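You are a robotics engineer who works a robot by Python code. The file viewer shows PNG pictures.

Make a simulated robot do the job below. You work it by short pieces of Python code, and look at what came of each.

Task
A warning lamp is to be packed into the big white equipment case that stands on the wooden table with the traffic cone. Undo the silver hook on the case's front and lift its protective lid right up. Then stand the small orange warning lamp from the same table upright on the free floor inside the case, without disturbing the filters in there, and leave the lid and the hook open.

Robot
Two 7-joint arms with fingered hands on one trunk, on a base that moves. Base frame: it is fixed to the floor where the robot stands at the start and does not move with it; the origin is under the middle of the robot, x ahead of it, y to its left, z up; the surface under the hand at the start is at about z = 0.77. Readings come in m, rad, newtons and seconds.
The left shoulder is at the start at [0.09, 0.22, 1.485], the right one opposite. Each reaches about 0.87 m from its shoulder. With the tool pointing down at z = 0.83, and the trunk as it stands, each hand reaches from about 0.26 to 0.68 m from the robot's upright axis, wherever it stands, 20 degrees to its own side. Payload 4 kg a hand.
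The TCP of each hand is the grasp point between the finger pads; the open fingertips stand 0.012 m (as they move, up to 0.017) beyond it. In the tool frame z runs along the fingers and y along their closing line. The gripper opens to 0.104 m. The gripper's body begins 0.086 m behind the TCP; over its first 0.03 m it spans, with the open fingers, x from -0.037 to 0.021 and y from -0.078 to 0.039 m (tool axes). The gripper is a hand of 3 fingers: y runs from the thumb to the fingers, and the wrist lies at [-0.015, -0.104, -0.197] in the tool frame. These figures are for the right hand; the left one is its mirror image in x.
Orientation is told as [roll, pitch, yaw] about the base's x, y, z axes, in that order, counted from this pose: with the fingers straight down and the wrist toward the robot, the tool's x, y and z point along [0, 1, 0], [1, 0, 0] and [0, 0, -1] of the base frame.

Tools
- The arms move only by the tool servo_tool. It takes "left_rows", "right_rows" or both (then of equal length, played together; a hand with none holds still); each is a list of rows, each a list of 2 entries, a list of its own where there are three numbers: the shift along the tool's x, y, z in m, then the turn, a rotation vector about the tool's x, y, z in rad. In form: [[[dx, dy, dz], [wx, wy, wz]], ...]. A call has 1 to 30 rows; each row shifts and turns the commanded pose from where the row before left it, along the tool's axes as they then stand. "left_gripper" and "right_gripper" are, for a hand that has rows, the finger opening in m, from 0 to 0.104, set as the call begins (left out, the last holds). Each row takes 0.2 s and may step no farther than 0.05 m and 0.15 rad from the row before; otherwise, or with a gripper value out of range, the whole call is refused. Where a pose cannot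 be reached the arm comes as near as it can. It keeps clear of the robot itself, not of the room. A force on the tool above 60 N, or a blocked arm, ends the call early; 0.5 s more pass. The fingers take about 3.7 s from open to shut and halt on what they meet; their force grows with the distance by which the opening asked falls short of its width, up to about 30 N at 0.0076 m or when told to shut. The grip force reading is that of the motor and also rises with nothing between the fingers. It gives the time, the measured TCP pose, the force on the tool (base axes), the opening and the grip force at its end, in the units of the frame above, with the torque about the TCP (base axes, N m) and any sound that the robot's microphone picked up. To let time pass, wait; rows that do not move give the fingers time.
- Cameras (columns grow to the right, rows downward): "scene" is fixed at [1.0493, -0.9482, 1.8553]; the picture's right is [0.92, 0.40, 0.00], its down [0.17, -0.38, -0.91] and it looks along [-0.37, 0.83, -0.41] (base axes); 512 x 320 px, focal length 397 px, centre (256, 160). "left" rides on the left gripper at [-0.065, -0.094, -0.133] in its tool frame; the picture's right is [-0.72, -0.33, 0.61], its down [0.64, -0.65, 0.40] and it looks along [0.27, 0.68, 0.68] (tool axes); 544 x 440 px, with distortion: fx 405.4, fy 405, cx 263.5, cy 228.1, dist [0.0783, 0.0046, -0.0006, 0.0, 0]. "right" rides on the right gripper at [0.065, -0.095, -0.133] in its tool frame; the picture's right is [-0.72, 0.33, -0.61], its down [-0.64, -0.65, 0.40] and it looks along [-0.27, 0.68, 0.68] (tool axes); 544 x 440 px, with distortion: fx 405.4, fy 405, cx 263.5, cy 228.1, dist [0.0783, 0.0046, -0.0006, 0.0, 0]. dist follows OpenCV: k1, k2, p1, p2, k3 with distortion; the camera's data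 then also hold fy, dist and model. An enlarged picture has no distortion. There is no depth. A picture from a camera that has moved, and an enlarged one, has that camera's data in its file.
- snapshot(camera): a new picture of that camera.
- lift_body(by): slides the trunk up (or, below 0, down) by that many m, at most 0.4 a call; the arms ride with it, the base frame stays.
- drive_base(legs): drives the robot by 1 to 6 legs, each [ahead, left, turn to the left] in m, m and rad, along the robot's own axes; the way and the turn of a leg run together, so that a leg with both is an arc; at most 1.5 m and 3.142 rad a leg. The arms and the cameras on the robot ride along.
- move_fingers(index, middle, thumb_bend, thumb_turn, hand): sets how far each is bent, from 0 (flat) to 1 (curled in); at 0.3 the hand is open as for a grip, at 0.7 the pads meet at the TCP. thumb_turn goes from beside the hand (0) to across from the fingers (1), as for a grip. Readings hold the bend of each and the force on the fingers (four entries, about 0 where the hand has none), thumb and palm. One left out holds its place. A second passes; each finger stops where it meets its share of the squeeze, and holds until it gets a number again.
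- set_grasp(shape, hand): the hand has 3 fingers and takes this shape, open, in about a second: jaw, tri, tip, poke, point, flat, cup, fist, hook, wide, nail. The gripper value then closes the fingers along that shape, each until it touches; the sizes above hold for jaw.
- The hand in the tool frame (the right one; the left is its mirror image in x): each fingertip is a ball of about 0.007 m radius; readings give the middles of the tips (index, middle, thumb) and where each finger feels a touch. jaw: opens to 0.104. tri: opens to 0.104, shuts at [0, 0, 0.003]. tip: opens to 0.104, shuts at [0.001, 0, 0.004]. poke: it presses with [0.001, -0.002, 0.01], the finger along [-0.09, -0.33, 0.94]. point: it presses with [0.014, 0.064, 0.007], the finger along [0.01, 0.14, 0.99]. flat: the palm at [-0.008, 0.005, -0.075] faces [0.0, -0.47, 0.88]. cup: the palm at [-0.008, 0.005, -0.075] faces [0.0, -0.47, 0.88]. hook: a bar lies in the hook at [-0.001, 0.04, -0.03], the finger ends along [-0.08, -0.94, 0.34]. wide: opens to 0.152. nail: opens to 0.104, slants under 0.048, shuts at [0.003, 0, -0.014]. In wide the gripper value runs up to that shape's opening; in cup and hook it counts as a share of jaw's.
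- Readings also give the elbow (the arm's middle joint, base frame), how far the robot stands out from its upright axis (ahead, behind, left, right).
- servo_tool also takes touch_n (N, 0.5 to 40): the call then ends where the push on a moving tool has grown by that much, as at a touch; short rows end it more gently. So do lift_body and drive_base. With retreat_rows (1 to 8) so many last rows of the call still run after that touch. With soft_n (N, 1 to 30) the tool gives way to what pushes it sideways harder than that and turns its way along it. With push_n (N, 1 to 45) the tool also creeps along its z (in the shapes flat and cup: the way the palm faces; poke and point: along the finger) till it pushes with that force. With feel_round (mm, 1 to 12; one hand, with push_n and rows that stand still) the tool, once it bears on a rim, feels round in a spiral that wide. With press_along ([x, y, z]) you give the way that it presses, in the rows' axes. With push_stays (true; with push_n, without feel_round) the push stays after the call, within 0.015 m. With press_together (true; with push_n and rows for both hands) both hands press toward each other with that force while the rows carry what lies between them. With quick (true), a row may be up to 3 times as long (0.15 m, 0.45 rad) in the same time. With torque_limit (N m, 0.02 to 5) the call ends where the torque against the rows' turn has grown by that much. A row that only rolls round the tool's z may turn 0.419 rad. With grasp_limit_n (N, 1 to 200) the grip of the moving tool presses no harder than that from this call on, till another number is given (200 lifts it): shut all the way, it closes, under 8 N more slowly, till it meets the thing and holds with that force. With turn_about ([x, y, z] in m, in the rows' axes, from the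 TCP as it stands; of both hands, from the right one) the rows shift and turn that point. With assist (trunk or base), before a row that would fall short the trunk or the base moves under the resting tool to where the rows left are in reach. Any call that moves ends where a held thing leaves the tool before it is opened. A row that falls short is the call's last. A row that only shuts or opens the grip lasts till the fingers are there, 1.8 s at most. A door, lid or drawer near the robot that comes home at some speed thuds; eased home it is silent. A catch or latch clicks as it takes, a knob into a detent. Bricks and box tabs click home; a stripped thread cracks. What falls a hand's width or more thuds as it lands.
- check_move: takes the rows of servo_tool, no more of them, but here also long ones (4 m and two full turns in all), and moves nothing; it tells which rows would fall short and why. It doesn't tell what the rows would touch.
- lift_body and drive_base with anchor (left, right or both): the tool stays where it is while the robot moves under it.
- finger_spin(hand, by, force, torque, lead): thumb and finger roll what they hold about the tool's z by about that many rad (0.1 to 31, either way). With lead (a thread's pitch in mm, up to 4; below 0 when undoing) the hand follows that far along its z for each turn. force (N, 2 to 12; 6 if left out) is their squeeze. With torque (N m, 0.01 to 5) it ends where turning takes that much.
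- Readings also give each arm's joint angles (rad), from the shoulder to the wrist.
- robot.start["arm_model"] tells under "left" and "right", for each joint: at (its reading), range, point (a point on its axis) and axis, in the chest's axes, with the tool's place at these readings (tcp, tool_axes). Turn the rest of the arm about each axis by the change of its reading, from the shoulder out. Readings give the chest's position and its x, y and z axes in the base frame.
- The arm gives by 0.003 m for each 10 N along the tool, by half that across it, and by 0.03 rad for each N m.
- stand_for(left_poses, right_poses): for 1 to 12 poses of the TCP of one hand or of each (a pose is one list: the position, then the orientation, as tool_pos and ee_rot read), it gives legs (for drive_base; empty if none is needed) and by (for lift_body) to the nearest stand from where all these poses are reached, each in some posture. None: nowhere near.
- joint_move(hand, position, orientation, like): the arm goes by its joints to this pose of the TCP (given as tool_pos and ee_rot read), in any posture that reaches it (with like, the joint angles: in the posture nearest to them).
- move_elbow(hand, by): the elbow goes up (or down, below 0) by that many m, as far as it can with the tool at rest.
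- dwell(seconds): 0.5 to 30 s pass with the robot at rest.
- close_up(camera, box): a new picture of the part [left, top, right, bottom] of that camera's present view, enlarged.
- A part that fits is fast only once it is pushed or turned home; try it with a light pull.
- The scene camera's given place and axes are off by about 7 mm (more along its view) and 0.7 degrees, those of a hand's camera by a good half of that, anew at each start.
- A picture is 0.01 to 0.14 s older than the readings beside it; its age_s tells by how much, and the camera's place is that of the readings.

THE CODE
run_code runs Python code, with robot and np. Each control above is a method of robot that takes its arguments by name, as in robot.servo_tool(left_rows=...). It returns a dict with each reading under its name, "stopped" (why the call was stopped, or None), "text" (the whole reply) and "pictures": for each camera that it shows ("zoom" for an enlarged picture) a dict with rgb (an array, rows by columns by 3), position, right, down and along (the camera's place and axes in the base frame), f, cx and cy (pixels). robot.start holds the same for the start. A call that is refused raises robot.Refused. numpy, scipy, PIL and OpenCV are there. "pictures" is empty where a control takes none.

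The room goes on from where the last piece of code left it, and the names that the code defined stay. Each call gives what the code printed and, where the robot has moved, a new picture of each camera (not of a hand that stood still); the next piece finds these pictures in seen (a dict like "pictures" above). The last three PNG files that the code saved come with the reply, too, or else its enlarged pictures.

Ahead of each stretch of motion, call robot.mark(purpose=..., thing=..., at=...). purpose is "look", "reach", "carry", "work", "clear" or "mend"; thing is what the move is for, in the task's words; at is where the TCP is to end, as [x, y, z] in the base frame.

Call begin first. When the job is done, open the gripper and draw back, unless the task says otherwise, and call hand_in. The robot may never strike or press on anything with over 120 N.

Request:
begin()

```text
The code runs in /workdir/runs/start0.
time_s: 0.0
left_tool_pos: [0.495, 0.3877, 1.5554]
left_ee_rot: [-0.004, 0.002, -0.001]
left_contact_force: [0.0, -0.4, -0.4]
left_ft_torque: [0.03, -0.01, -0.03]
left_opening: 0.1034
left_grasp_force: 0.1
left_shape: jaw
left_bend: [0.3, 0.3, 0.3, 0.97]
left_finger forces: [0.0, 0.0, 0.1, 0.1, 0.0, 0.2]
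left_fingertips: [[-0.0055, 0.0577, 0.0033], [0.0109, 0.059, 0.0037], [0.0009, -0.0599, 0.002]]
left_joint angles: [1.429, 1.803, -0.791, 1.819, 1.745, -1.485, 0.469]
left_elbow: [0.1371, 0.5188, 1.5927]
right_tool_pos: [0.4428, -0.0131, 1.6307]
right_ee_rot: [0.0, 0.001, -0.002]
right_contact_force: [0.8, 0.3, 0.7]
right_ft_torque: [-0.02, 0.0, 0.03]
right_opening: 0.1035
right_grasp_force: 0.1
right_shape: jaw
right_bend: [0.3, 0.3, 0.3, 0.97]
right_finger forces: [0.1, 0.0, 0.0, 0.1, 0.1, 0.0]
right_fingertips: [[0.006, 0.0582, 0.0035], [-0.0112, 0.0585, 0.0042], [-0.0005, -0.0588, 0.0021]]
right_joint angles: [2.32, 0.984, -1.283, 1.772, -1.332, 1.672, -1.815]
right_elbow: [0.2728, -0.333, 1.7345]
trunk travel left (down, up): [-0.883, 0.057]
robot x, y, heading: [-0.0017, 0.0017, 0.002]
stands out: [0.571, 0.335, 0.593, 0.39]
chest position: [0.0033, 0.0029, 1.4671]
chest axes: [[1.0, 0.0, -0.002], [0.0, 1.0, -0.0015], [0.002, 0.0015, 1.0]]
at 0 s; pictures: scene, right, left
```

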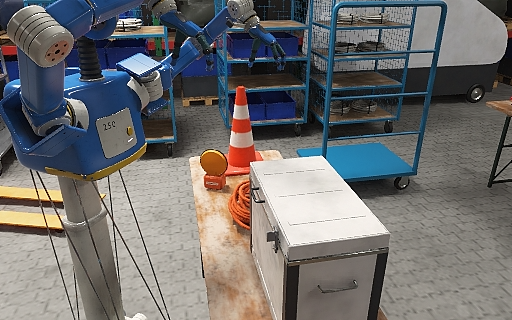

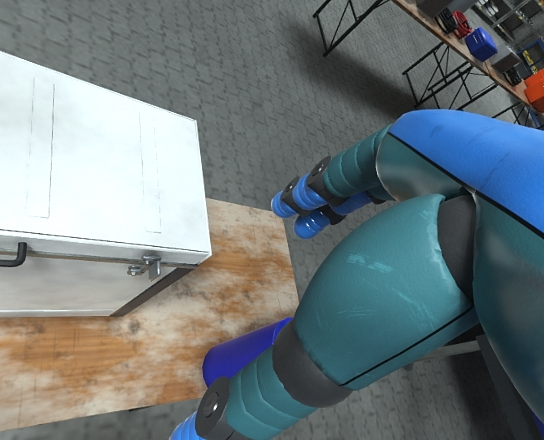

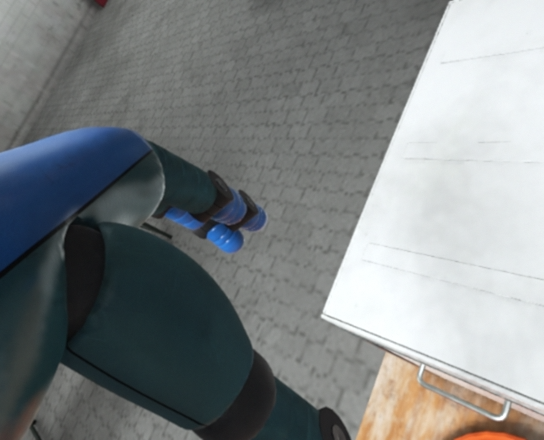

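```python
from PIL import Image
import json
S=robot.start
print(S.keys())
for k,p in S['pictures'].items():
    print(k,{a:b for a,b in p.items() if a!='rgb'})
print(S['arm_model'])
def sv(p,name,scale=1):
    im=Image.fromarray(np.asarray(p['rgb']).astype(np.uint8))
    if scale!=1: im=im.resize((int(im.width*scale),int(im.height*scale)),Image.LANCZOS)
    im.save(name)
z1=robot.close_up(camera='scene',box=[180,130,400,320])
print({a:b for a,b in z1['pictures']['zoom'].items() if a!='rgb'}, z1['pictures']['zoom']['rgb'].shape)
sv(z1['pictures']['zoom'],'z1.png')
z2=robot.close_up(camera='scene',box=[235,180,315,260])
sv(z2['pictures']['zoom'],'z2.png')
z3=robot.close_up(camera='right',box=[100,225,190,305])
sv(z3['pictures']['zoom'],'z3.png')
```

```text
dict_keys(['stopped', 'text', 'time_s', 'left_tool_pos', 'left_ee_rot', 'left_contact_force', 'left_ft_torque', 'left_opening', 'left_grasp_force', 'left_shape', 'left_bend', 'left_finger forces', 'left_fingertips', 'left_joint angles', 'left_elbow', 'right_tool_pos', 'right_ee_rot', 'right_contact_force', 'right_ft_torque', 'right_opening', 'right_grasp_force', 'right_shape', 'right_bend', 'right_finger forces', 'right_fingertips', 'right_joint angles', 'right_elbow', 'trunk travel left (down, up)', 'robot x, y, heading', 'stands out', 'chest position', 'chest axes', 'pictures', 'arm_model'])
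scene {'position': array([ 1.0493, -0.9482,  1.8553]), 'right': array([0.9151, 0.4032, 0.    ]), 'down': array([ 0.1661, -0.3769, -0.9112]), 'along': array([-0.3674,  0.8339, -0.4119]), 'f': 397.3, 'cx': 256.0, 'cy': 160.0, 'age_s': 0.028}
right {'position': array([0.3493, 0.0531, 1.7628]), 'right': array([ 0.3274, -0.7206,  0.6111]), 'down': array([-0.6531, -0.64  , -0.4047]), 'along': array([ 0.6827, -0.2666, -0.6803]), 'f': 405.4, 'cx': 263.5, 'cy': 228.1, 'fy': 405.0, 'dist': array([ 0.0783,  0.0046, -0.0006,  0.    ,  0.    ]), 'model': 'radial', 'age_s': 0.033}
left {'position': array([0.4013, 0.3235, 1.689 ]), 'right': array([-0.3273, -0.7208, -0.6109]), 'down': array([-0.6531,  0.6398, -0.405 ]), 'along': array([ 0.6828,  0.2665, -0.6803]), 'f': 405.4, 'cx': 263.5, 'cy': 228.1, 'fy': 405.0, 'dist': array([ 0.0783,  0.0046, -0.0006,  0.    ,  0.    ]), 'model': 'radial', 'age_s': 0.035}
{'left': {'at': [1.42855, 1.8024, -0.79046, 1.81828, 1.74533, -1.48562, 0.46949], 'range': [[-1.15192, 2.96706], [-0.40143, 2.56563], [-2.56563, 2.56563], [0.03491, 2.51327], [-2.86234, 2.86234], [-2.00713, 2.00713], [-3.00197, 3.00197]], 'point': [[0.067, 0.1529, 0.0012], [0.0875, 0.2176, 0.0183], [0.0939, 0.3093, 0.0459], [0.133, 0.5167, 0.1269], [0.2186, 0.4967, 0.1873], [0.3839, 0.3987, 0.2894], [0.4171, 0.3986, 0.2455]], 'axis': [[0.0006, -0.9549, -0.2969], [0.1398, -0.2939, 0.9456], [-0.0671, -0.9556, -0.2871], [0.5956, 0.1925, -0.7799], [-0.7597, 0.4505, -0.469], [-0.3605, -0.8919, -0.2729], [-0.6039, 0.0002, 0.7971]], 'slides': [False, False, False, False, False, False, False], 'tcp': [0.4888, 0.3835, 0.0924], 'tool_axes': [[-0.0002, 1.0, -0.0004], [1.0, 0.0002, 0.0026], [0.0026, -0.0004, -1.0]]}, 'right': {'at': [2.31954, 0.98506, -1.28264, 1.77238, -1.33204, 1.67255, -1.81567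], 'range': [[-1.15192, 2.96706], [-0.40143, 2.56563], [-2.56563, 2.56563], [0.03491, 2.51327], [-2.86234, 2.86234], [-2.00713, 2.00713], [-3.00197, 3.00197]], 'point': [[0.067, -0.1571, 0.0008], [0.0821, -0.2169, 0.0339], [0.1364, -0.2601, 0.1003], [0.2707, -0.3341, 0.2663], [0.3023, -0.2432, 0.3124], [0.331, -0.0334, 0.3625], [0.3642, -0.0332, 0.3186]], 'axis': [[-0.0006, -0.9558, 0.2941], [0.6821, -0.2155, -0.6988], [0.5659, -0.4498, 0.691], [-0.7856, -0.0398, 0.6174], [0.1319, 0.9643, 0.2299], [-0.7731, 0.2452, -0.5849], [0.6038, 0.0021, -0.7972]], 'slides': [False, False, False, False, False, False, False], 'tcp': [0.436, -0.0177, 0.1655], 'tool_axes': [[0.001, 1.0, 0.0033], [1.0, -0.001, 0.0024], [0.0024, 0.0033, -1.0]]}}
{'position': array([ 1.0493, -0.9482,  1.8553]), 'right': array([0.9151, 0.4032, 0.    ]), 'down': array([ 0.1661, -0.3769, -0.9112]), 'along': array([-0.3674,  0.8339, -0.4119]), 'f': 669.2, 'cx': 198.7, 'cy': 50.5, 'age_s': 0.028} (320, 512, 3)
at 0 s; pictures: z1.png, z2.png, z3.png
```

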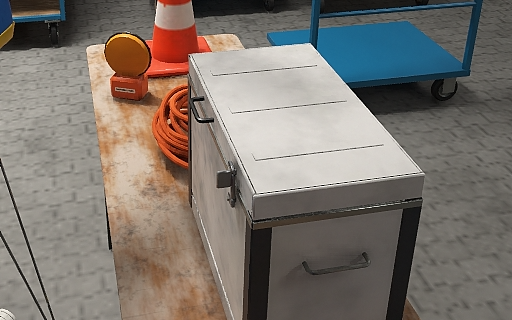

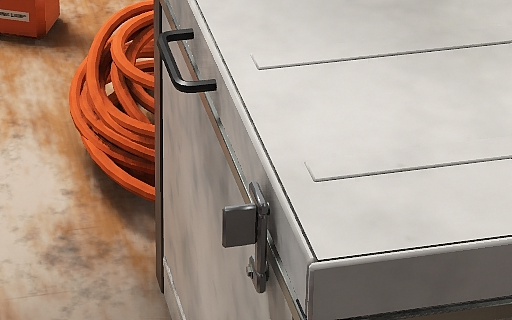

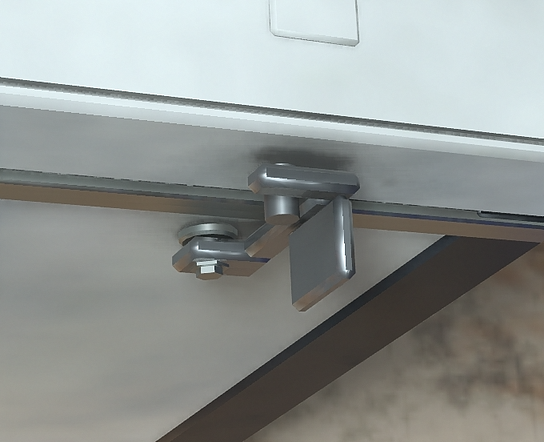

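```python
import cv2
def ray(p,u,v):
    fx=p['f']; fy=p.get('fy',fx)
    if 'dist' in p and p['dist'] is not None:
        K=np.array([[fx,0,p['cx']],[0,fy,p['cy']],[0,0,1.]])
        x,y=cv2.undistortPoints(np.array([[[u,v]]],float),K,np.array(p['dist'],float))[0,0]
    else:
        x=(u-p['cx'])/fx; y=(v-p['cy'])/fy
    d=np.array(p['right'])*x+np.array(p['down'])*y+np.array(p['along'])
    return np.array(p['position'],float),d/np.linalg.norm(d)
def tri(*rs):
    A=np.zeros((3,3));b=np.zeros(3)
    for o,d in rs:
        M=np.eye(3)-np.outer(d,d);A+=M;b+=M@o
    P=np.linalg.solve(A,b)
    return P,[round(float(np.linalg.norm(np.cross(P-o,d))),4) for o,d in rs]
def onplane(r,axis,val):
    o,d=r; t=(val-o[axis])/d[axis]; return o+t*d
def proj(p,P):
    q=np.array(P,float)-p['position']
    x=q@p['right']/(q@p['along']); y=q@p['down']/(q@p['along'])
    if 'dist' in p and p['dist'] is not None:
        k1,k2,p1,p2,k3=p['dist']; r2=x*x+y*y; s=1+k1*r2+k2*r2*r2+k3*r2**3
        x,y=x*s+2*p1*x*y+p2*(r2+2*x*x), y*s+p1*(r2+2*y*y)+2*p2*x*y
    return np.array([p['cx']+p['f']*x,p['cy']+p.get('fy',p['f'])*y])
def zoom(cam,box,name,scale=2):
    p=robot.close_up(camera=cam,box=box)['pictures']['zoom']
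    sv(p,name,scale); return p
np.set_printoptions(precision=4,suppress=True)
P0=S['pictures']
ZR=z3['pictures']['zoom']
za=zoom('scene',[255,220,303,260],'za.png')
zb=zoom('scene',[180,140,260,200],'zb.png')
zc=zoom('right',[0,225,80,290],'zc.png')
```

```text
at 0 s; pictures: za.png, zb.png, zc.png
```

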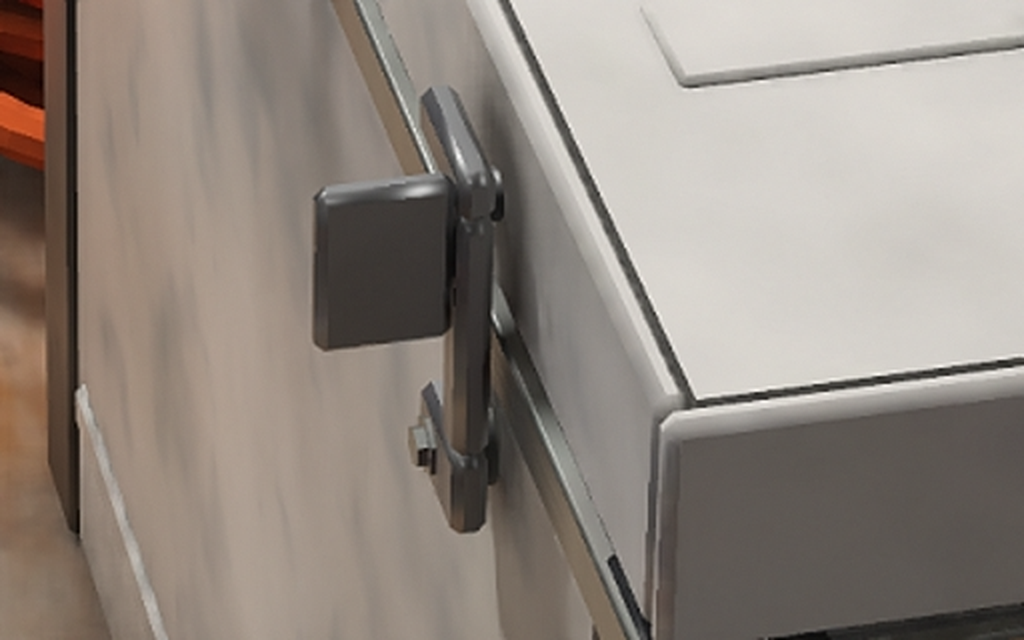

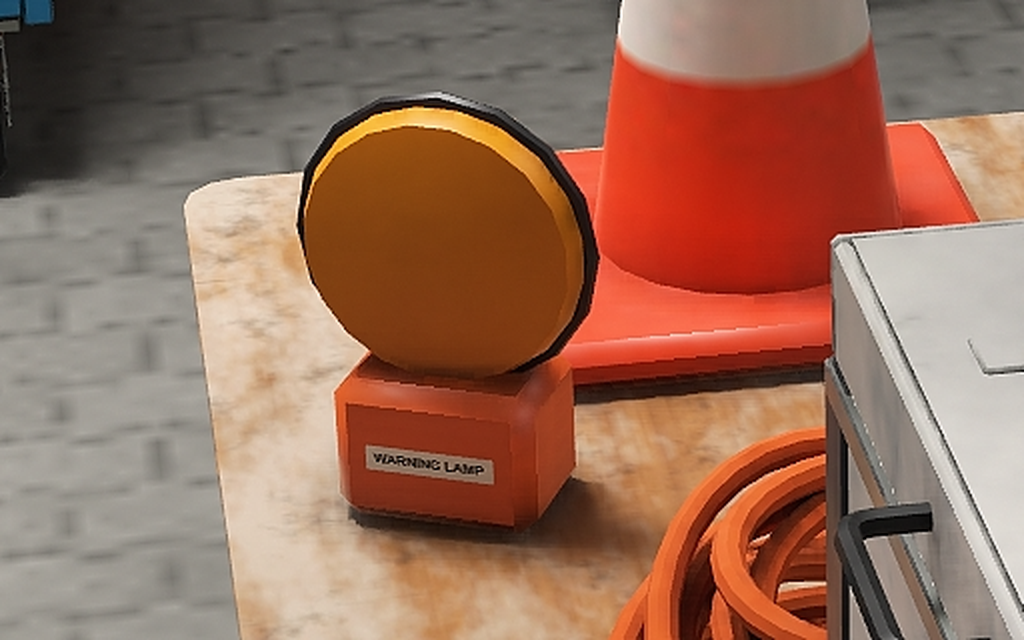

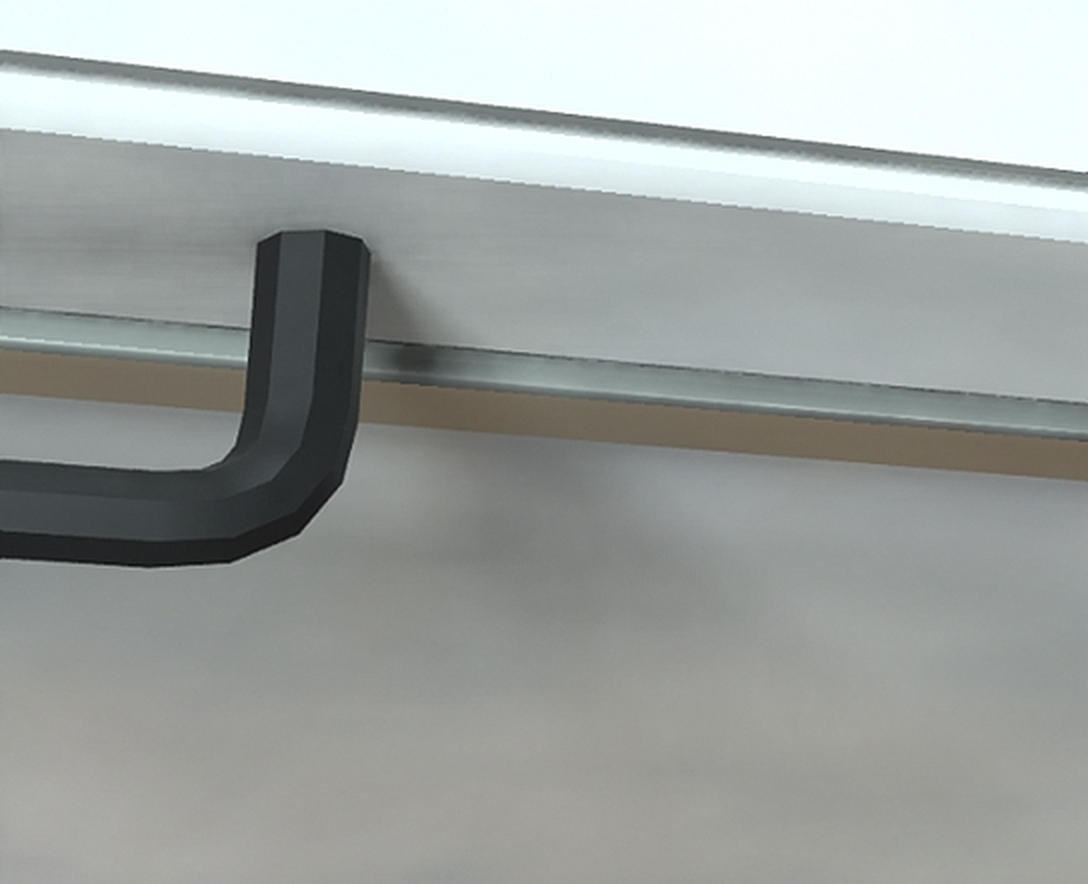

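```python
Z1=z1['pictures']['zoom'];Z2=z2['pictures']['zoom']
sv(P0['right'],'r0.png',2); sv(P0['left'],'l0.png',2); sv(Z1,'s0.png',2)
```

```text
at 0 s; pictures: r0.png, l0.png, s0.png
```

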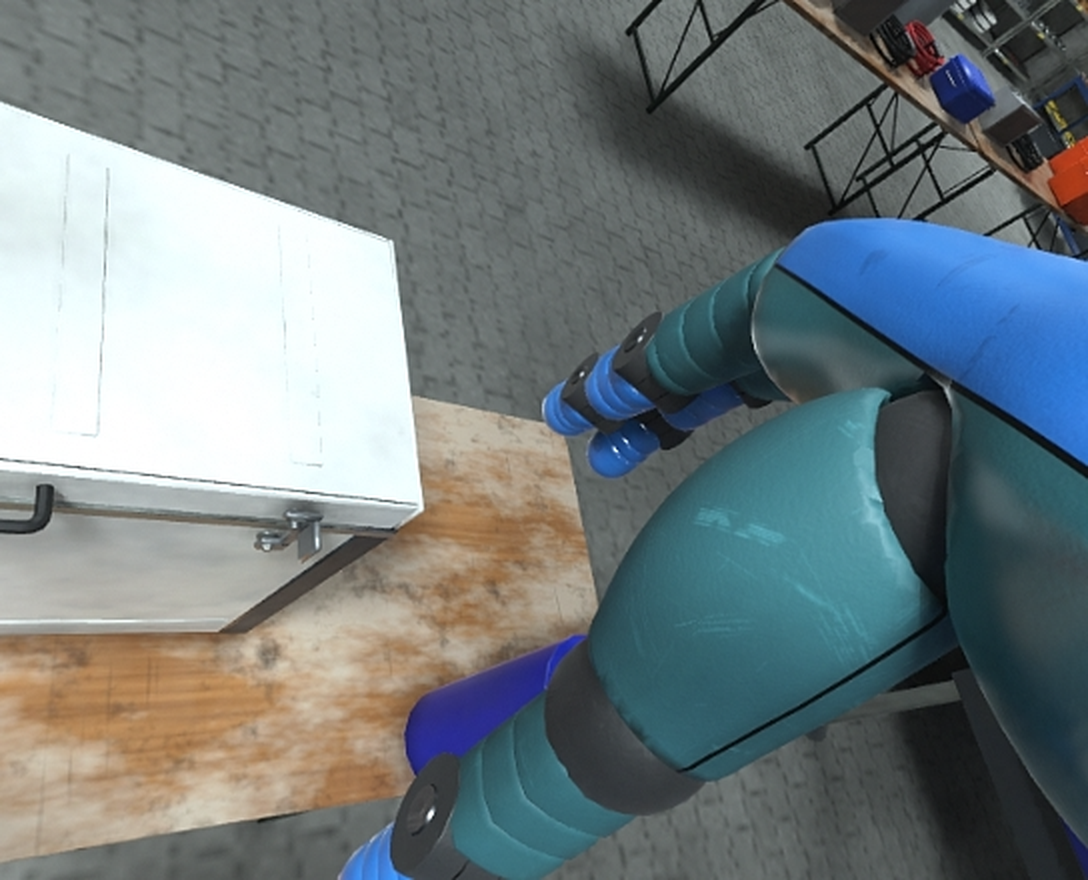

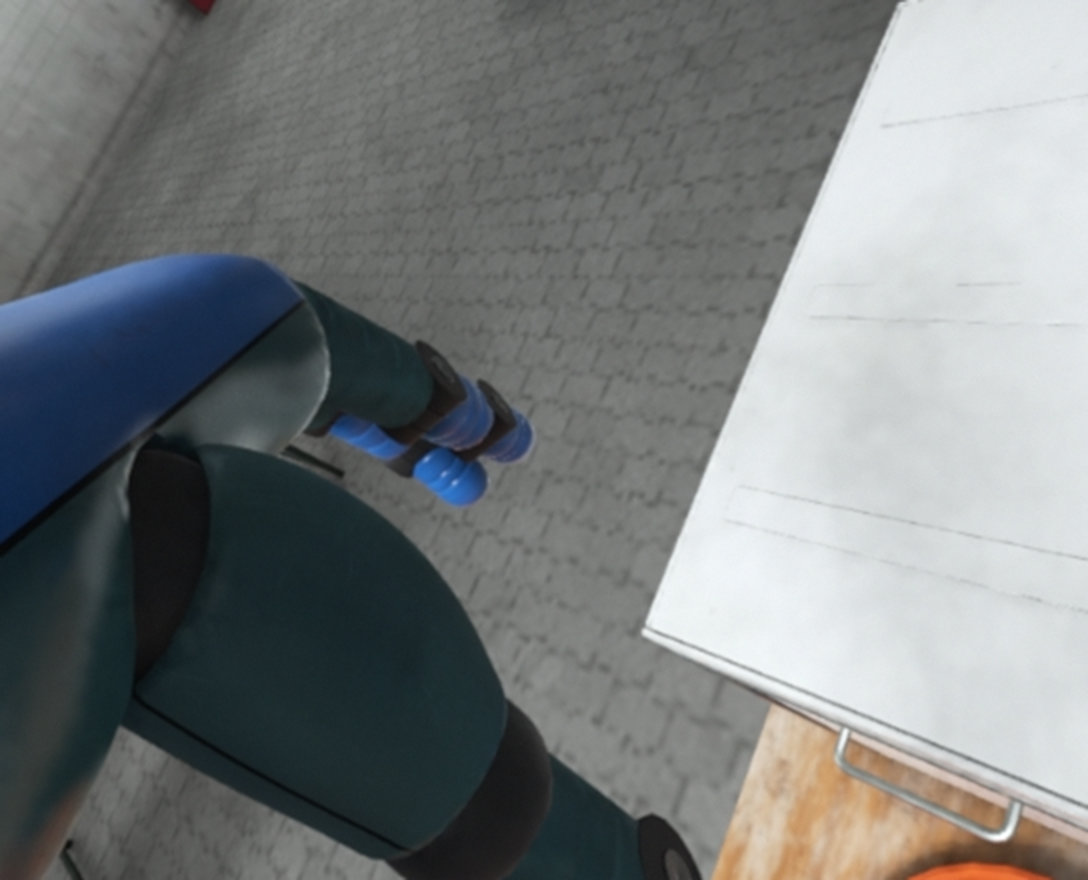

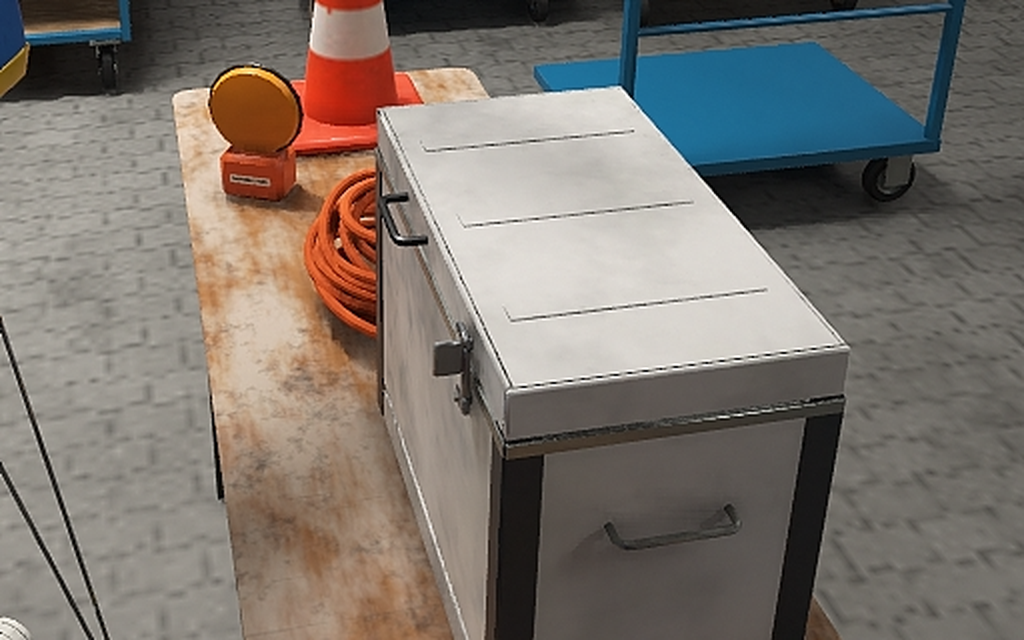

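```python
def R2(p,u,v): return ray(p,(u+0.5)/2-0.5,(v+0.5)/2-0.5)
pr,pl,ps=P0['right'],P0['left'],P0['scene']
nr=tri(R2(za,694,402),R2(pr,417,505));print('near right',nr)
fr=tri(R2(Z1,843,345),R2(pr,391,241));print('far right',fr)
print('far right 3',tri(R2(Z1,843,345),R2(pr,391,241),R2(pl,904,4)), tri(R2(pr,391,241),R2(pl,904,4)))
fl=tri(R2(Z1,621,88),R2(pl,648,627));print('far left',fl)
print('near left',onplane(R2(zb,838,238),2,nr[0][2]))
print('bolt',tri(R2(za,414,442),ray(ZR,209,275)))
print('tab top outer',tri(R2(za,320,192),ray(ZR,346,277)))
print('tab bottom outer',tri(R2(za,322,346),ray(ZR,298,308)))
print('tab top inner',tri(R2(za,448,180),ray(ZR,343,199)))
print('hook tip',tri(R2(za,438,90),ray(ZR,254,178)))
print('hook top corner',tri(R2(za,475,190),ray(ZR,355,183)))
print('handle right post root',tri(ray(Z2,216,85),R2(zc,313,245)))
print('handle right corner',tri(ray(Z2,180,85),R2(zc,275,490)))
print('case bottom right',onplane(R2(pr,243,632),2,0.77))
print('case bottom left',onplane(R2(Z1,380,414),2,0.77))
for n,uv in dict(bl=(352,512),br=(518,530),rr=(574,478)).items(): print('lamp',n,onplane(R2(zb,*uv),2,0.77))
for n,uv in dict(a=(175,95),b=(243,639),c=(470,70),d=(840,639)).items(): print('table',n,onplane(R2(Z1,*uv),2,0.77))
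for uv in [(0,858),(400,800),(565,430),(412,396),(597,600),(410,760),(420,700)]: print('r table',uv,onplane(R2(pr,*uv),2,0.77))
```

```text
near right (array([ 0.7769, -0.0953,  1.1993]), [0.0012, 0.0012])
far right (array([1.0128, 0.0715, 1.2016]), [0.0012, 0.0012])
far right 3 (array([1.0063, 0.0646, 1.2016]), [0.0066, 0.009, 0.0143]) (array([0.9693, 0.0707, 1.2289]), [0.0082, 0.0082])
far left (array([0.6947, 0.4967, 1.2042]), [0.0109, 0.0109])
near left [0.453  0.3513 1.1993]
bolt (array([ 0.6997, -0.0254,  1.12  ]), [0.0014, 0.0014])
tab top outer (array([ 0.6888, -0.0487,  1.1879]), [0.0008, 0.0008])
tab bottom outer (array([ 0.6899, -0.0483,  1.1542]), [0.0014, 0.0014])
tab top inner (array([ 0.7086, -0.0351,  1.1875]), [0.001, 0.001])
hook tip (array([ 0.6963, -0.0104,  1.1882]), [0.0003, 0.0003])
hook top corner (array([ 0.7147, -0.0356,  1.1877]), [0.0017, 0.0017])
handle right post root (array([0.6102, 0.1237, 1.18  ]), [0.0001, 0.0001])
handle right corner (array([0.5854, 0.1085, 1.1831]), [0.0017, 0.0017])
case bottom right [ 0.7852 -0.1029  0.77  ]
case bottom left [0.4571 0.3384 0.77  ]
lamp bl [-0.0298  0.7746  0.77  ]
lamp br [0.0615 0.7928 0.77  ]
lamp rr [0.0613 0.8574 0.77  ]
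table a [-0.3373  1.0989  0.77  ]
table b [ 0.482 -0.061  0.77 ]
table c [0.1542 1.4547 0.77  ]
table d [1.0515 0.19   0.77  ]
r table (0, 858) [ 0.4849 -0.0439  0.77  ]
r table (400, 800) [ 0.7271 -0.391   0.77  ]
r table (565, 430) [ 1.4675 -0.3803  0.77  ]
r table (412, 396) [ 1.2721 -0.1036  0.77  ]
r table (597, 600) [ 1.1945 -0.573   0.77  ]
r table (410, 760) [ 0.7757 -0.38    0.77  ]
r table (420, 700) [ 0.8506 -0.3553  0.77  ]
at 0 s; pictures: none, as the robot has not moved
```

```python
from scipy.spatial.transform import Rotation as Rot, Slerp
R0=np.array([[0,1,0],[1,0,0],[0,0,-1.]]).T
def rpy2R(r): return Rot.from_euler('xyz',r).as_matrix()@R0
def R2rpy(R): return Rot.from_matrix(R@R0.T).as_euler('xyz')
def setframe(deg):
    global N,L,U,C
    a=np.radians(deg);N=np.array([np.cos(a),np.sin(a),0]);L=np.array([-np.sin(a),np.cos(a),0]);U=np.array([0,0,1.]);C=np.array([N,L,U]).T
setframe(35.6)
def W(n,l,z): return C@np.array([n,l,z])
def T(P): return C.T@np.array(P)
def rot(ax,deg): return Rot.from_rotvec(np.array(ax)/np.linalg.norm(ax)*np.radians(deg)).as_matrix()
def Rzy(z,y):
    z=np.array(z,float);z/=np.linalg.norm(z);y=np.array(y,float);y-=z*(y@z);y/=np.linalg.norm(y);return np.array([np.cross(y,z),y,z]).T
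last=S
def pose(h,r=None):
    r=r or last; return np.array(r[h+'_tool_pos'],float),rpy2R(r[h+'_ee_rot'])
def rows_from(poses):
    rows=[]
    for (p0,Ra),(p1,Rb) in zip(poses[:-1],poses[1:]):
        rows.append([(Ra.T@(p1-p0)).tolist(),Rot.from_matrix(Ra.T@Rb).as_rotvec().tolist()])
    return rows
def line(a,b,n=None,dp=0.035,dr=0.12):
    ang=np.linalg.norm(Rot.from_matrix(a[1].T@b[1]).as_rotvec())
    if n is None: n=max(1,int(np.ceil(max(np.linalg.norm(b[0]-a[0])/dp,ang/dr))))
    sl=Slerp([0,1],Rot.from_matrix([a[1],b[1]]))
    return [(a[0]+(b[0]-a[0])*t,sl(t).as_matrix()) for t in np.linspace(0,1,n+1)[1:]]
AM=S['arm_model']
def fk(h,q):
    m=AM[h];Rr=np.eye(3);t=np.zeros(3);pts=[]
    for i in range(7):
        p=np.array(m['point'][i]);a=np.array(m['axis'][i]);a=a/np.linalg.norm(a)
        pts.append(Rr@p+t)
        Ri=Rot.from_rotvec(a*(q[i]-m['at'][i])).as_matrix()
        t=Rr@(p-Ri@p)+t;Rr=Rr@Ri
    return Rr@np.array(m['tcp'])+t,Rr@np.array(m['tool_axes']).T,pts
def show(r,hs=('left','right')):
    global last
    last=r
    print('t',r['time_s'],'stopped',r['stopped'],'base',r.get('robot x, y, heading'),'chest',r.get('chest position'))
    for h in hs:
        print(h,'T',T(r[h+'_tool_pos']),'rot',r[h+'_ee_rot'],'F(nlz)',T(r[h+'_contact_force']),'M',T(r[h+'_ft_torque']),'open',r[h+'_opening'],'grip',r[h+'_grasp_force'],'ff',r[h+'_finger forces'],'\n   q',r[h+'_joint angles'],'elbow T',T(r[h+'_elbow']),'tips',r[h+'_fingertips'])
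    for ln in r['text'].splitlines():
        k=ln.split(':')[0]
        if k not in S: print('  >',ln)
for n_,P in dict(nr=nr[0],fr=fr[0],bolt=[0.6997,-0.0254,1.12],tabo=[0.6888,-0.0487,1.1879],tabi=[0.7086,-0.0351,1.1875],tip=[0.6963,-0.0104,1.1882],hr=[0.6102,0.1237,1.18],hc=[0.5854,0.1085,1.1831],nl=[0.453,0.3513,1.1993]).items(): print(n_,T(P))
print('handle left root',T(onplane(ray(Z2,192,35),2,1.18)),T(onplane(ray(Z2,161,40),2,1.18)))
tab=W(0.537,-0.441,1.171);bolt=W(0.56,-0.428,1.12)
for name,y in (('A',-L),('B',L)):
    Rg=Rzy(N,y)
    ps=[pose('right')]+line(pose('right'),(tab-0.08*N,Rg),n=8)+[(tab,Rg)]+[(bolt+rot(N,a)@(tab-bolt),rot(N,a)@Rg) for a in (20,40,60,80,100)]
    print(name,robot.check_move(right_rows=rows_from(ps))['text'])
hinge=W(0.868,-0.2,1.15);bar=W(0.537,-0.2,1.18)
Rg=Rzy(N,U)
ps=[pose('left')]+line(pose('left'),(bar-0.08*N,Rg),n=8)+[(bar,Rg)]+[(hinge+rot(L,a)@(bar-hinge),rot(L,a*0.5)@Rg) for a in range(10,121,10)]
print(robot.check_move(left_rows=rows_from(ps))['text'])
```

```text
nr [ 0.5762 -0.5297  1.1993]
fr [ 0.8651 -0.5315  1.2016]
bolt [ 0.5541 -0.428   1.12  ]
tabo [ 0.5317 -0.4406  1.1879]
tabi [ 0.5557 -0.441   1.1875]
tip [ 0.5601 -0.4138  1.1882]
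hr [ 0.5682 -0.2546  1.18  ]
hc [ 0.5391 -0.2526  1.1831]
nl [0.5728 0.0219 1.1993]
handle left root [ 0.5669 -0.1647  1.18  ] [ 0.5381 -0.1681  1.18  ]
A right hand would fall short: row 5, 6, 7, 8, 9, 10, 11, 12, 13 (row 5: joint 5 at its end (1 is at the shoulder); short by 0.022 m and 0.087 rad; another posture of the arm reaches the last pose; with assist the robot looks for a place from which the rows are in reach)
right fingertips at the last pose, as now bent (base frame): [[0.712, -0.07, 1.041], [0.703, -0.056, 1.043], [0.72, -0.082, 1.157]]
B right hand would fall short: row 5, 6, 7, 8, 9, 10, 11, 12, 13, 14 (row 5: joint 5, 7 at its end (1 is at the shoulder); short by 0.041 m and 0.209 rad; the last pose is in reach with the trunk moved by -0.15 m; with assist the robot looks for a place from which the rows are in reach)
right fingertips at the last pose, as now bent (base frame): [[0.717, -0.077, 1.157], [0.728, -0.09, 1.155], [0.708, -0.066, 1.041]]
left hand would fall short: row 3, 4, 5, 6, 7, 8, 9, 10, 11, 12, 13, 14, 15, 16, 17, 18, 19, 20, 21 (row 3: joint 4 at its end (1 is at the shoulder); short by 0.008 m and 0.017 rad; no clear posture reaches the last pose from here; it does with the base 0.2 m ahead and 0.0 to the left; with assist the robot looks for a place from which the rows are in reach)
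left fingertips at the last pose, as now bent (base frame): [[1.022, 0.479, 1.451], [1.013, 0.493, 1.451], [0.936, 0.424, 1.393]]
at 0 s; pictures: scene
```

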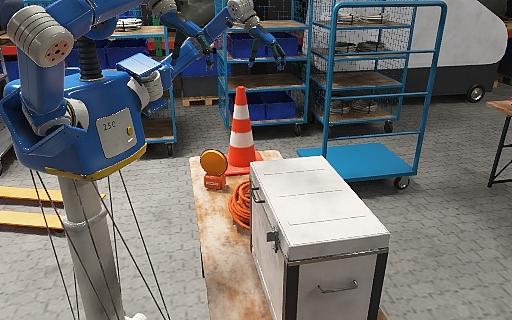

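```python
from scipy.optimize import least_squares
def _rv(a,t):
    K=np.array([[0,-a[2],a[1]],[a[2],0,-a[0]],[-a[1],a[0],0]]);return np.eye(3)+np.sin(t)*K+(1-np.cos(t))*K@K
MM={h:dict(p=np.array(AM[h]['point']),a=np.array(AM[h]['axis'])/np.linalg.norm(AM[h]['axis'],axis=1)[:,None],at=np.array(AM[h]['at']),rg=np.array(AM[h]['range']),tcp=np.array(AM[h]['tcp']),R=Rot.from_matrix(np.array(AM[h]['tool_axes']).T).as_matrix()) for h in AM}
def fkj(h,q):
    m=MM[h];Rr=np.eye(3);t=np.zeros(3);pts=[];axs=[]
    for i in range(7):
        p=m['p'][i];a=m['a'][i]
        pts.append(Rr@p+t);axs.append(Rr@a)
        Ri=_rv(a,q[i]-m['at'][i]);t=Rr@(p-Ri@p)+t;Rr=Rr@Ri
    P=Rr@m['tcp']+t;pts=np.array(pts);axs=np.array(axs)
    J=np.vstack([np.cross(axs,P-pts).T,axs.T])
    return P,Rr@m['R'],pts,J
def chest(x,y,th,z): return np.array([x,y,z])+rot(U,np.degrees(th))@np.array([0.005,0.001,0]),rot(U,np.degrees(th))
def ik(h,P,R,q0,ch,it=40,null=0.0):
    Pc=ch[1].T@(P-ch[0]);Rc=ch[1].T@R;q=np.array(q0,float);rg=MM[h]['rg'];mid=rg.mean(1);hw=(rg[:,1]-rg[:,0])/2
    for k in range(it):
        p,Rr,pts,J=fkj(h,q)
        e=np.r_[Pc-p,0.3*Rot.from_matrix(Rc@Rr.T).as_rotvec()];J=J.copy();J[3:]*=0.3
        Jp=J.T@np.linalg.inv(J@J.T+1e-4*np.eye(6));dq=Jp@e
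        if null and k<it//2:
            g=-((q-mid)/hw)**5/hw; dq+=(np.eye(7)-Jp@J)@g*null
        elif np.linalg.norm(e)<1e-4: break
        s=np.abs(dq).max()
        if s>0.3: dq*=0.3/s
        q=np.clip(q+dq,rg[:,0]+0.02,rg[:,1]-0.02)
    p,Rr,pts,J=fkj(h,q)
    err=np.linalg.norm(np.r_[Pc-p,0.3*Rot.from_matrix(Rc@Rr.T).as_rotvec()])
    return q,err,ch[0]+pts@ch[1].T
def follow(h,ps,q0,ch,null=0.1,pr=True,every=1):
    q=np.array(q0);out=[]
    for i,(P,R) in enumerate(ps):
        q,e,pts=ik(h,P,R,q,ch,it=20,null=null);out.append((q,e,pts))
        if pr and (i%every==0 or i==len(ps)-1): print(i,np.round(q,2),'err %.3f'%e,'elb',np.round(T(pts[3]),2),'wr',np.round(T(pts[5]),2))
    return out
def allsol(h,P,R,ch,n=60):
    rng=np.random.default_rng(0);rg=MM[h]['rg'];res=[]
    for k in range(n):
        q,e,pts=ik(h,P,R,rng.uniform(rg[:,0],rg[:,1]),ch,it=80,null=0.5)
        if e<1e-3 and all(np.abs(q-r[0]).max()>0.4 for r in res): res.append((q,pts))
    for q,pts in res: print('   ',np.round(q,2),'elb',np.round(T(pts[3]),2),'wr',np.round(T(pts[5]),2))
    return res
ch0=chest(-0.0017,0.0017,0.002,1.467)
for name,y in (('A',-L),('B',L),('up',U),('down',-U)):
    print(name);allsol('right',tab,Rzy(N,y),ch0,30)
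print('left bar');allsol('left',bar,Rzy(N,U),ch0,30)
print('right bar');allsol('right',bar,Rzy(N,U),ch0,30)
print('right start');allsol('right',*pose('right'),ch0,30)
print('left start');allsol('left',*pose('left'),ch0,30)
```

```text
A
    [ 0.24 -0.02 -0.33  1.41 -1.36 -0.44  2.98] elb [ 0.03 -0.27  1.16] wr [ 0.34 -0.34  1.16]
    [ 1.11  0.54 -1.78  1.44 -0.49 -1.36 -2.49] elb [ 0.12 -0.47  1.35] wr [ 0.34 -0.34  1.16]
    [ 0.9   0.55 -1.48  1.44  2.46  1.24  0.47] elb [ 0.08 -0.46  1.31] wr [ 0.34 -0.34  1.16]
    [ 0.43  0.31 -0.76  1.42  2.05  0.8   0.06] elb [ 0.02 -0.37  1.2 ] wr [ 0.34 -0.34  1.16]
    [ 0.2  -0.22 -0.12  1.41  1.62  0.24 -0.24] elb [ 0.04 -0.21  1.17] wr [ 0.34 -0.34  1.16]
B
    [ 0.59 -0.02  0.36  1.03 -1.73  1.4   0.  ] elb [ 0.1  -0.33  1.21] wr [ 0.34 -0.55  1.19]
    [ 0.59  0.4  -0.41  1.03 -0.92  0.99 -0.11] elb [ 0.05 -0.42  1.24] wr [ 0.34 -0.55  1.19]
    [ 1.24  0.68 -1.97  1.05 -2.18 -1.01  2.17] elb [ 0.11 -0.5   1.4 ] wr [ 0.34 -0.55  1.19]
    [ 1.19  0.7  -1.85  1.05  0.84  0.96 -0.93] elb [ 0.1  -0.5   1.39] wr [ 0.34 -0.55  1.19]
    [ 0.8   0.65 -1.03  1.05 -0.13  0.83 -0.46] elb [ 0.05 -0.48  1.3 ] wr [ 0.34 -0.55  1.19]
    [ 1.37 -0.22  2.28  1.04 -0.19 -1.87  2.5 ] elb [ 0.24 -0.3   1.37] wr [ 0.34 -0.55  1.19]
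up
    [ 0.85 -0.37  1.49  0.79  1.36 -1.53 -2.37] elb [ 0.17 -0.26  1.25] wr [ 0.34 -0.46  1.07]
    [ 0.49  0.04 -0.09  0.78 -0.3   1.07  0.5 ] elb [ 0.08 -0.32  1.2 ] wr [ 0.34 -0.46  1.07]
    [ 0.76 -0.35  1.25  0.79 -1.6   1.45  0.78] elb [ 0.16 -0.25  1.24] wr [ 0.34 -0.46  1.07]
    [ 0.54 -0.19  0.5   0.78  2.18 -1.2  -2.44] elb [ 0.11 -0.28  1.21] wr [ 0.34 -0.46  1.07]
    [ 0.7   0.38 -1.1   0.79  0.91  1.19  0.07] elb [ 0.08 -0.41  1.25] wr [ 0.34 -0.46  1.07]
down
    [ 1.65  0.69 -2.24  1.61  2.84  0.4   2.42] elb [ 0.14 -0.48  1.52] wr [ 0.34 -0.43  1.28]
    [ 1.01  0.82 -1.33  1.62  0.55 -0.5  -2.26] elb [ 0.05 -0.52  1.37] wr [ 0.34 -0.43  1.28]
    [ 0.49  0.39 -0.47  1.59 -2.55  0.9  -0.01] elb [ 0.02 -0.41  1.22] wr [ 0.34 -0.43  1.28]
    [ 1.32  0.83 -1.76  1.62  0.25 -0.39 -1.65] elb [ 0.09 -0.52  1.45] wr [ 0.34 -0.43  1.28]
    [ 0.39 -0.05 -0.03  1.59  0.39 -1.13  2.66] elb [ 0.07 -0.29  1.18] wr [ 0.34 -0.43  1.28]
    [ 1.52  0.76 -2.04  1.61 -0.08 -0.37 -1.11] elb [ 0.12 -0.5   1.49] wr [ 0.34 -0.43  1.28]
    [ 0.93  0.8  -1.21  1.61 -2.54  0.55  0.74] elb [ 0.04 -0.51  1.35] wr [ 0.34 -0.43  1.28]
left bar
    [ 0.17  0.15 -0.74  1.38 -2.01 -1.51  1.83] elb [0.27 0.12 1.16] wr [ 0.34 -0.18  1.08]
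    [ 0.21  0.19 -0.81  1.38  1.2   1.56 -1.34] elb [0.28 0.12 1.16] wr [ 0.34 -0.18  1.08]
right bar
    [ 0.71  0.21 -1.44  1.18 -1.82 -1.23  2.54] elb [ 0.1  -0.36  1.23] wr [ 0.34 -0.22  1.08]
    [ 0.08 -0.38 -0.21  1.16  2.52 -0.91 -2.83] elb [ 0.04 -0.15  1.18] wr [ 0.34 -0.22  1.08]
    [ 0.55  0.17 -1.2   1.18  1.04  1.07 -0.53] elb [ 0.07 -0.34  1.2 ] wr [ 0.34 -0.22  1.08]
    [ 0.25 -0.05 -0.69  1.17  0.25  0.84 -0.16] elb [ 0.03 -0.25  1.16] wr [ 0.34 -0.22  1.08]
right start
    [ 2.4   0.99 -1.4   1.76 -1.28  1.6  -1.84] elb [ 0.02 -0.42  1.75] wr [ 0.26 -0.22  1.83]
    [ 2.34  0.98 -1.32  1.76  1.82 -1.65  1.32] elb [ 0.03 -0.43  1.74] wr [ 0.26 -0.22  1.83]
left start
    [ 2.37  0.04  1.84  1.83 -1.63 -1.56 -1.36] elb [ 0.31 -0.1   1.7 ] wr [0.55 0.1  1.75]
    [ 1.24  1.76 -0.58  1.8  -1.42  1.52 -2.67] elb [0.42 0.34 1.58] wr [0.55 0.1  1.75]
    [-0.15  2.1   0.6   1.71 -1.19  1.27 -2.75] elb [0.37 0.34 1.64] wr [0.55 0.1  1.75]
    [-0.63  2.05  1.15  1.68 -1.3   1.36 -2.73] elb [0.39 0.34 1.62] wr [0.55 0.1  1.75]
    [-0.12  2.11  0.56  1.71  1.96 -1.26  0.38] elb [0.37 0.34 1.64] wr [0.55 0.1  1.75]
    [ 0.95  1.3   0.08  1.78  1.33 -1.99  0.45] elb [0.49 0.27 1.49] wr [0.55 0.1  1.75]
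    [ 1.24  1.76 -0.58  1.8   1.72 -1.52  0.47] elb [0.42 0.34 1.58] wr [0.55 0.1  1.75]
    [2.4  0.05 1.88 1.83 1.49 1.52 1.79] elb [ 0.3  -0.1   1.71] wr [0.55 0.1  1.75]
at 0 s; pictures: none, as the robot has not moved
```

```python
ps_=P0['scene']
for P in [(0,0,0.77),W(0.15,0,0.77),W(0.25,0,0.77),W(0.367,0,0.77),W(0.25,0,0.3),W(0.335,0,0.2)]: print(np.round(T(P),2),proj(ps_,P))
print('leg foot',T(onplane(R2(Z1,220,497),2,0)))
print('dark bit',T(onplane(R2(pr,270,819),2,0)),T(onplane(R2(pr,270,819),2,0.25)))
zs=zoom('scene',[0,130,300,320],'zs.png')
th=np.radians(35.6);b=W(0.08,0,0);ch1=chest(b[0],b[1],th,1.467)
tab=W(0.539,-0.441,1.171)
RB=Rzy(N,L)
sol=allsol('right',tab-0.07*N,RB,ch1,30)
q0=np.array(S['right_joint angles'])
qB,e,_=ik('right',tab-0.07*N,RB,[0.2,0.6,-0.4,1.6,-0.9,1.2,-0.3],ch1,null=0.2);print(qB,e)
ps=[(tab-0.07*N,RB),(tab,RB)]+[(bolt+rot(N,a)@(tab-bolt),rot(N,a)@RB) for a in (15,30,45,60,75,90)]
ps+=[(ps[-1][0]-0.05*N,ps[-1][1])]
Rg=Rzy(N,U);bar=W(0.537,-0.21,1.18)
ps+=line(ps[-1],(bar-0.05*N,Rg),n=4)+[(bar,Rg)]+[(hinge+rot(L,a)@(bar-hinge),rot(L,a*0.5)@Rg) for a in range(10,121,10)]
o=follow('right',ps,qB,ch1)
```

```text
[0.   0.   0.77] [114.5557 271.917 ]
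[ 0.15 -0.    0.77] [152.2794 266.9748]
[ 0.25 -0.    0.77] [176.7256 263.7721]
[0.37 0.   0.77] [204.6428 260.1146]
[ 0.25 -0.    0.3 ] [184.9611 344.297 ]
[ 0.34 -0.    0.2 ] [204.282 356.188]
leg foot [0.3875 0.7972 0.    ]
dark bit [ 0.4026 -0.8913  0.    ] [ 0.3901 -0.7876  0.25  ]
    [-0.24  0.11  0.93  1.8  -1.31  1.58  0.18] elb [ 0.09 -0.28  1.16] wr [ 0.27 -0.55  1.19]
    [-0.29  0.15  0.87  1.8   1.88 -1.52 -2.98] elb [ 0.07 -0.29  1.16] wr [ 0.27 -0.55  1.19]
    [ 2.8   2.19  2.33  1.67  0.8   1.19 -1.34] elb [ 0.14 -0.53  1.48] wr [ 0.27 -0.55  1.19]
    [ 0.56  1.73 -1.87  1.81  1.04  1.33 -1.5 ] elb [ 0.19 -0.54  1.5 ] wr [ 0.27 -0.55  1.19]
    [-0.63  0.65  0.39  1.78  2.49 -1.02  2.94] elb [-0.01 -0.42  1.26] wr [ 0.27 -0.55  1.19]
    [-0.42  1.65 -0.71  1.79  0.87  1.14 -1.36] elb [ 0.13 -0.55  1.47] wr [ 0.27 -0.55  1.19]
    [ 0.38  1.73 -1.66  1.81 -2.12 -1.3   1.66] elb [ 0.18 -0.55  1.5 ] wr [ 0.27 -0.55  1.19]
    [ 2.84  2.18  2.28  1.67 -2.33 -1.2   1.79] elb [ 0.14 -0.53  1.48] wr [ 0.27 -0.55  1.19]
    [-0.31  1.68 -0.85  1.8  -2.24 -1.17  1.76] elb [ 0.14 -0.55  1.48] wr [ 0.27 -0.55  1.19]
[-0.6606  0.7285  0.3361  1.78   -0.5351  0.9683 -0.2892] 9.179251809900434e-06
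0 [-0.66  0.72  0.34  1.78 -0.55  0.97 -0.28] err 0.000 elb [-0.01 -0.43  1.28] wr [ 0.27 -0.55  1.19]
1 [-0.46  0.78  0.25  1.68 -0.58  0.9  -0.23] err 0.000 elb [ 0.04 -0.45  1.26] wr [ 0.34 -0.55  1.19]
2 [-0.4   0.72  0.25  1.55 -0.44  1.03 -0.15] err 0.000 elb [ 0.06 -0.44  1.24] wr [ 0.34 -0.56  1.15]
3 [-0.35  0.67  0.24  1.42 -0.31  1.13 -0.06] err 0.000 elb [ 0.07 -0.43  1.23] wr [ 0.34 -0.56  1.12]
4 [-0.3   0.61  0.23  1.31 -0.19  1.21  0.05] err 0.000 elb [ 0.09 -0.41  1.21] wr [ 0.34 -0.56  1.08]
5 [-0.26  0.55  0.22  1.22 -0.08  1.25  0.17] err 0.000 elb [ 0.1 -0.4  1.2] wr [ 0.34 -0.54  1.05]
6 [-0.23  0.49  0.21  1.16  0.03  1.26  0.3 ] err 0.000 elb [ 0.11 -0.38  1.19] wr [ 0.34 -0.52  1.02]
7 [-0.22  0.42  0.2   1.14  0.13  1.23  0.43] err 0.000 elb [ 0.11 -0.36  1.18] wr [ 0.34 -0.49  1.  ]
8 [-0.34  0.41  0.22  1.23  0.14  1.26  0.44] err 0.000 elb [ 0.07 -0.36  1.19] wr [ 0.29 -0.49  1.  ]
9 [-0.44  0.31  0.17  1.48  0.11  1.14  0.34] err 0.000 elb [ 0.03 -0.32  1.18] wr [ 0.29 -0.43  1.02]
10 [-0.51  0.21  0.08  1.66  0.07  1.04  0.24] err 0.000 elb [ 0.01 -0.29  1.18] wr [ 0.29 -0.36  1.04]
11 [-0.57  0.13 -0.03  1.8   0.03  0.97  0.13] err 0.000 elb [-0.   -0.25  1.18] wr [ 0.29 -0.29  1.06]
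12 [-0.61  0.05 -0.17  1.89 -0.01  0.91  0.01] err 0.000 elb [-0.01 -0.22  1.19] wr [ 0.29 -0.23  1.08]
13 [-0.46  0.05 -0.15  1.82  0.03  0.84 -0.03] err 0.000 elb [ 0.03 -0.23  1.17] wr [ 0.34 -0.23  1.08]
14 [-0.5   0.06 -0.16  2.08  0.06  0.54 -0.05] err 0.000 elb [ 0.02 -0.23  1.17] wr [ 0.34 -0.23  1.15]
15 [-0.44  0.04 -0.13  2.27  0.08  0.2  -0.08] err 0.000 elb [ 0.04 -0.23  1.17] wr [ 0.35 -0.23  1.22]
16 [-0.29 -0.   -0.08  2.38  0.07 -0.16 -0.08] err 0.000 elb [ 0.09 -0.22  1.15] wr [ 0.38 -0.23  1.29]
17 [-0.05 -0.02 -0.01  2.41  0.02 -0.5  -0.04] err 0.000 elb [ 0.17 -0.22  1.15] wr [ 0.41 -0.23  1.36]
18 [ 0.22  0.02  0.06  2.34 -0.01 -0.77  0.02] err 0.000 elb [ 0.25 -0.23  1.16] wr [ 0.46 -0.23  1.41]
19 [ 0.45  0.09  0.1   2.2  -0.01 -0.95  0.07] err 0.000 elb [ 0.33 -0.24  1.19] wr [ 0.51 -0.23  1.46]
20 [ 0.65  0.15  0.12  1.99  0.   -1.03  0.1 ] err 0.000 elb [ 0.38 -0.25  1.23] wr [ 0.56 -0.23  1.5 ]
21 [ 0.82  0.2   0.13  1.74  0.03 -1.04  0.12] err 0.000 elb [ 0.42 -0.26  1.28] wr [ 0.62 -0.23  1.53]
22 [ 0.98  0.24  0.13  1.44  0.06 -0.99  0.12] err 0.000 elb [ 0.45 -0.25  1.33] wr [ 0.68 -0.23  1.55]
23 [ 1.16  0.27  0.13  1.06  0.08 -0.88  0.11] err 0.000 elb [ 0.48 -0.25  1.38] wr [ 0.75 -0.23  1.55]
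24 [ 1.51  0.32  0.13  0.32  0.14 -0.57  0.04] err 0.000 elb [ 0.49 -0.23  1.5 ] wr [ 0.81 -0.23  1.55]
25 [ 1.46  0.31  0.03  0.35  0.17 -0.63  0.11] err 0.058 elb [ 0.49 -0.23  1.48] wr [ 0.81 -0.22  1.53]
at 0 s; pictures: zs.png
```

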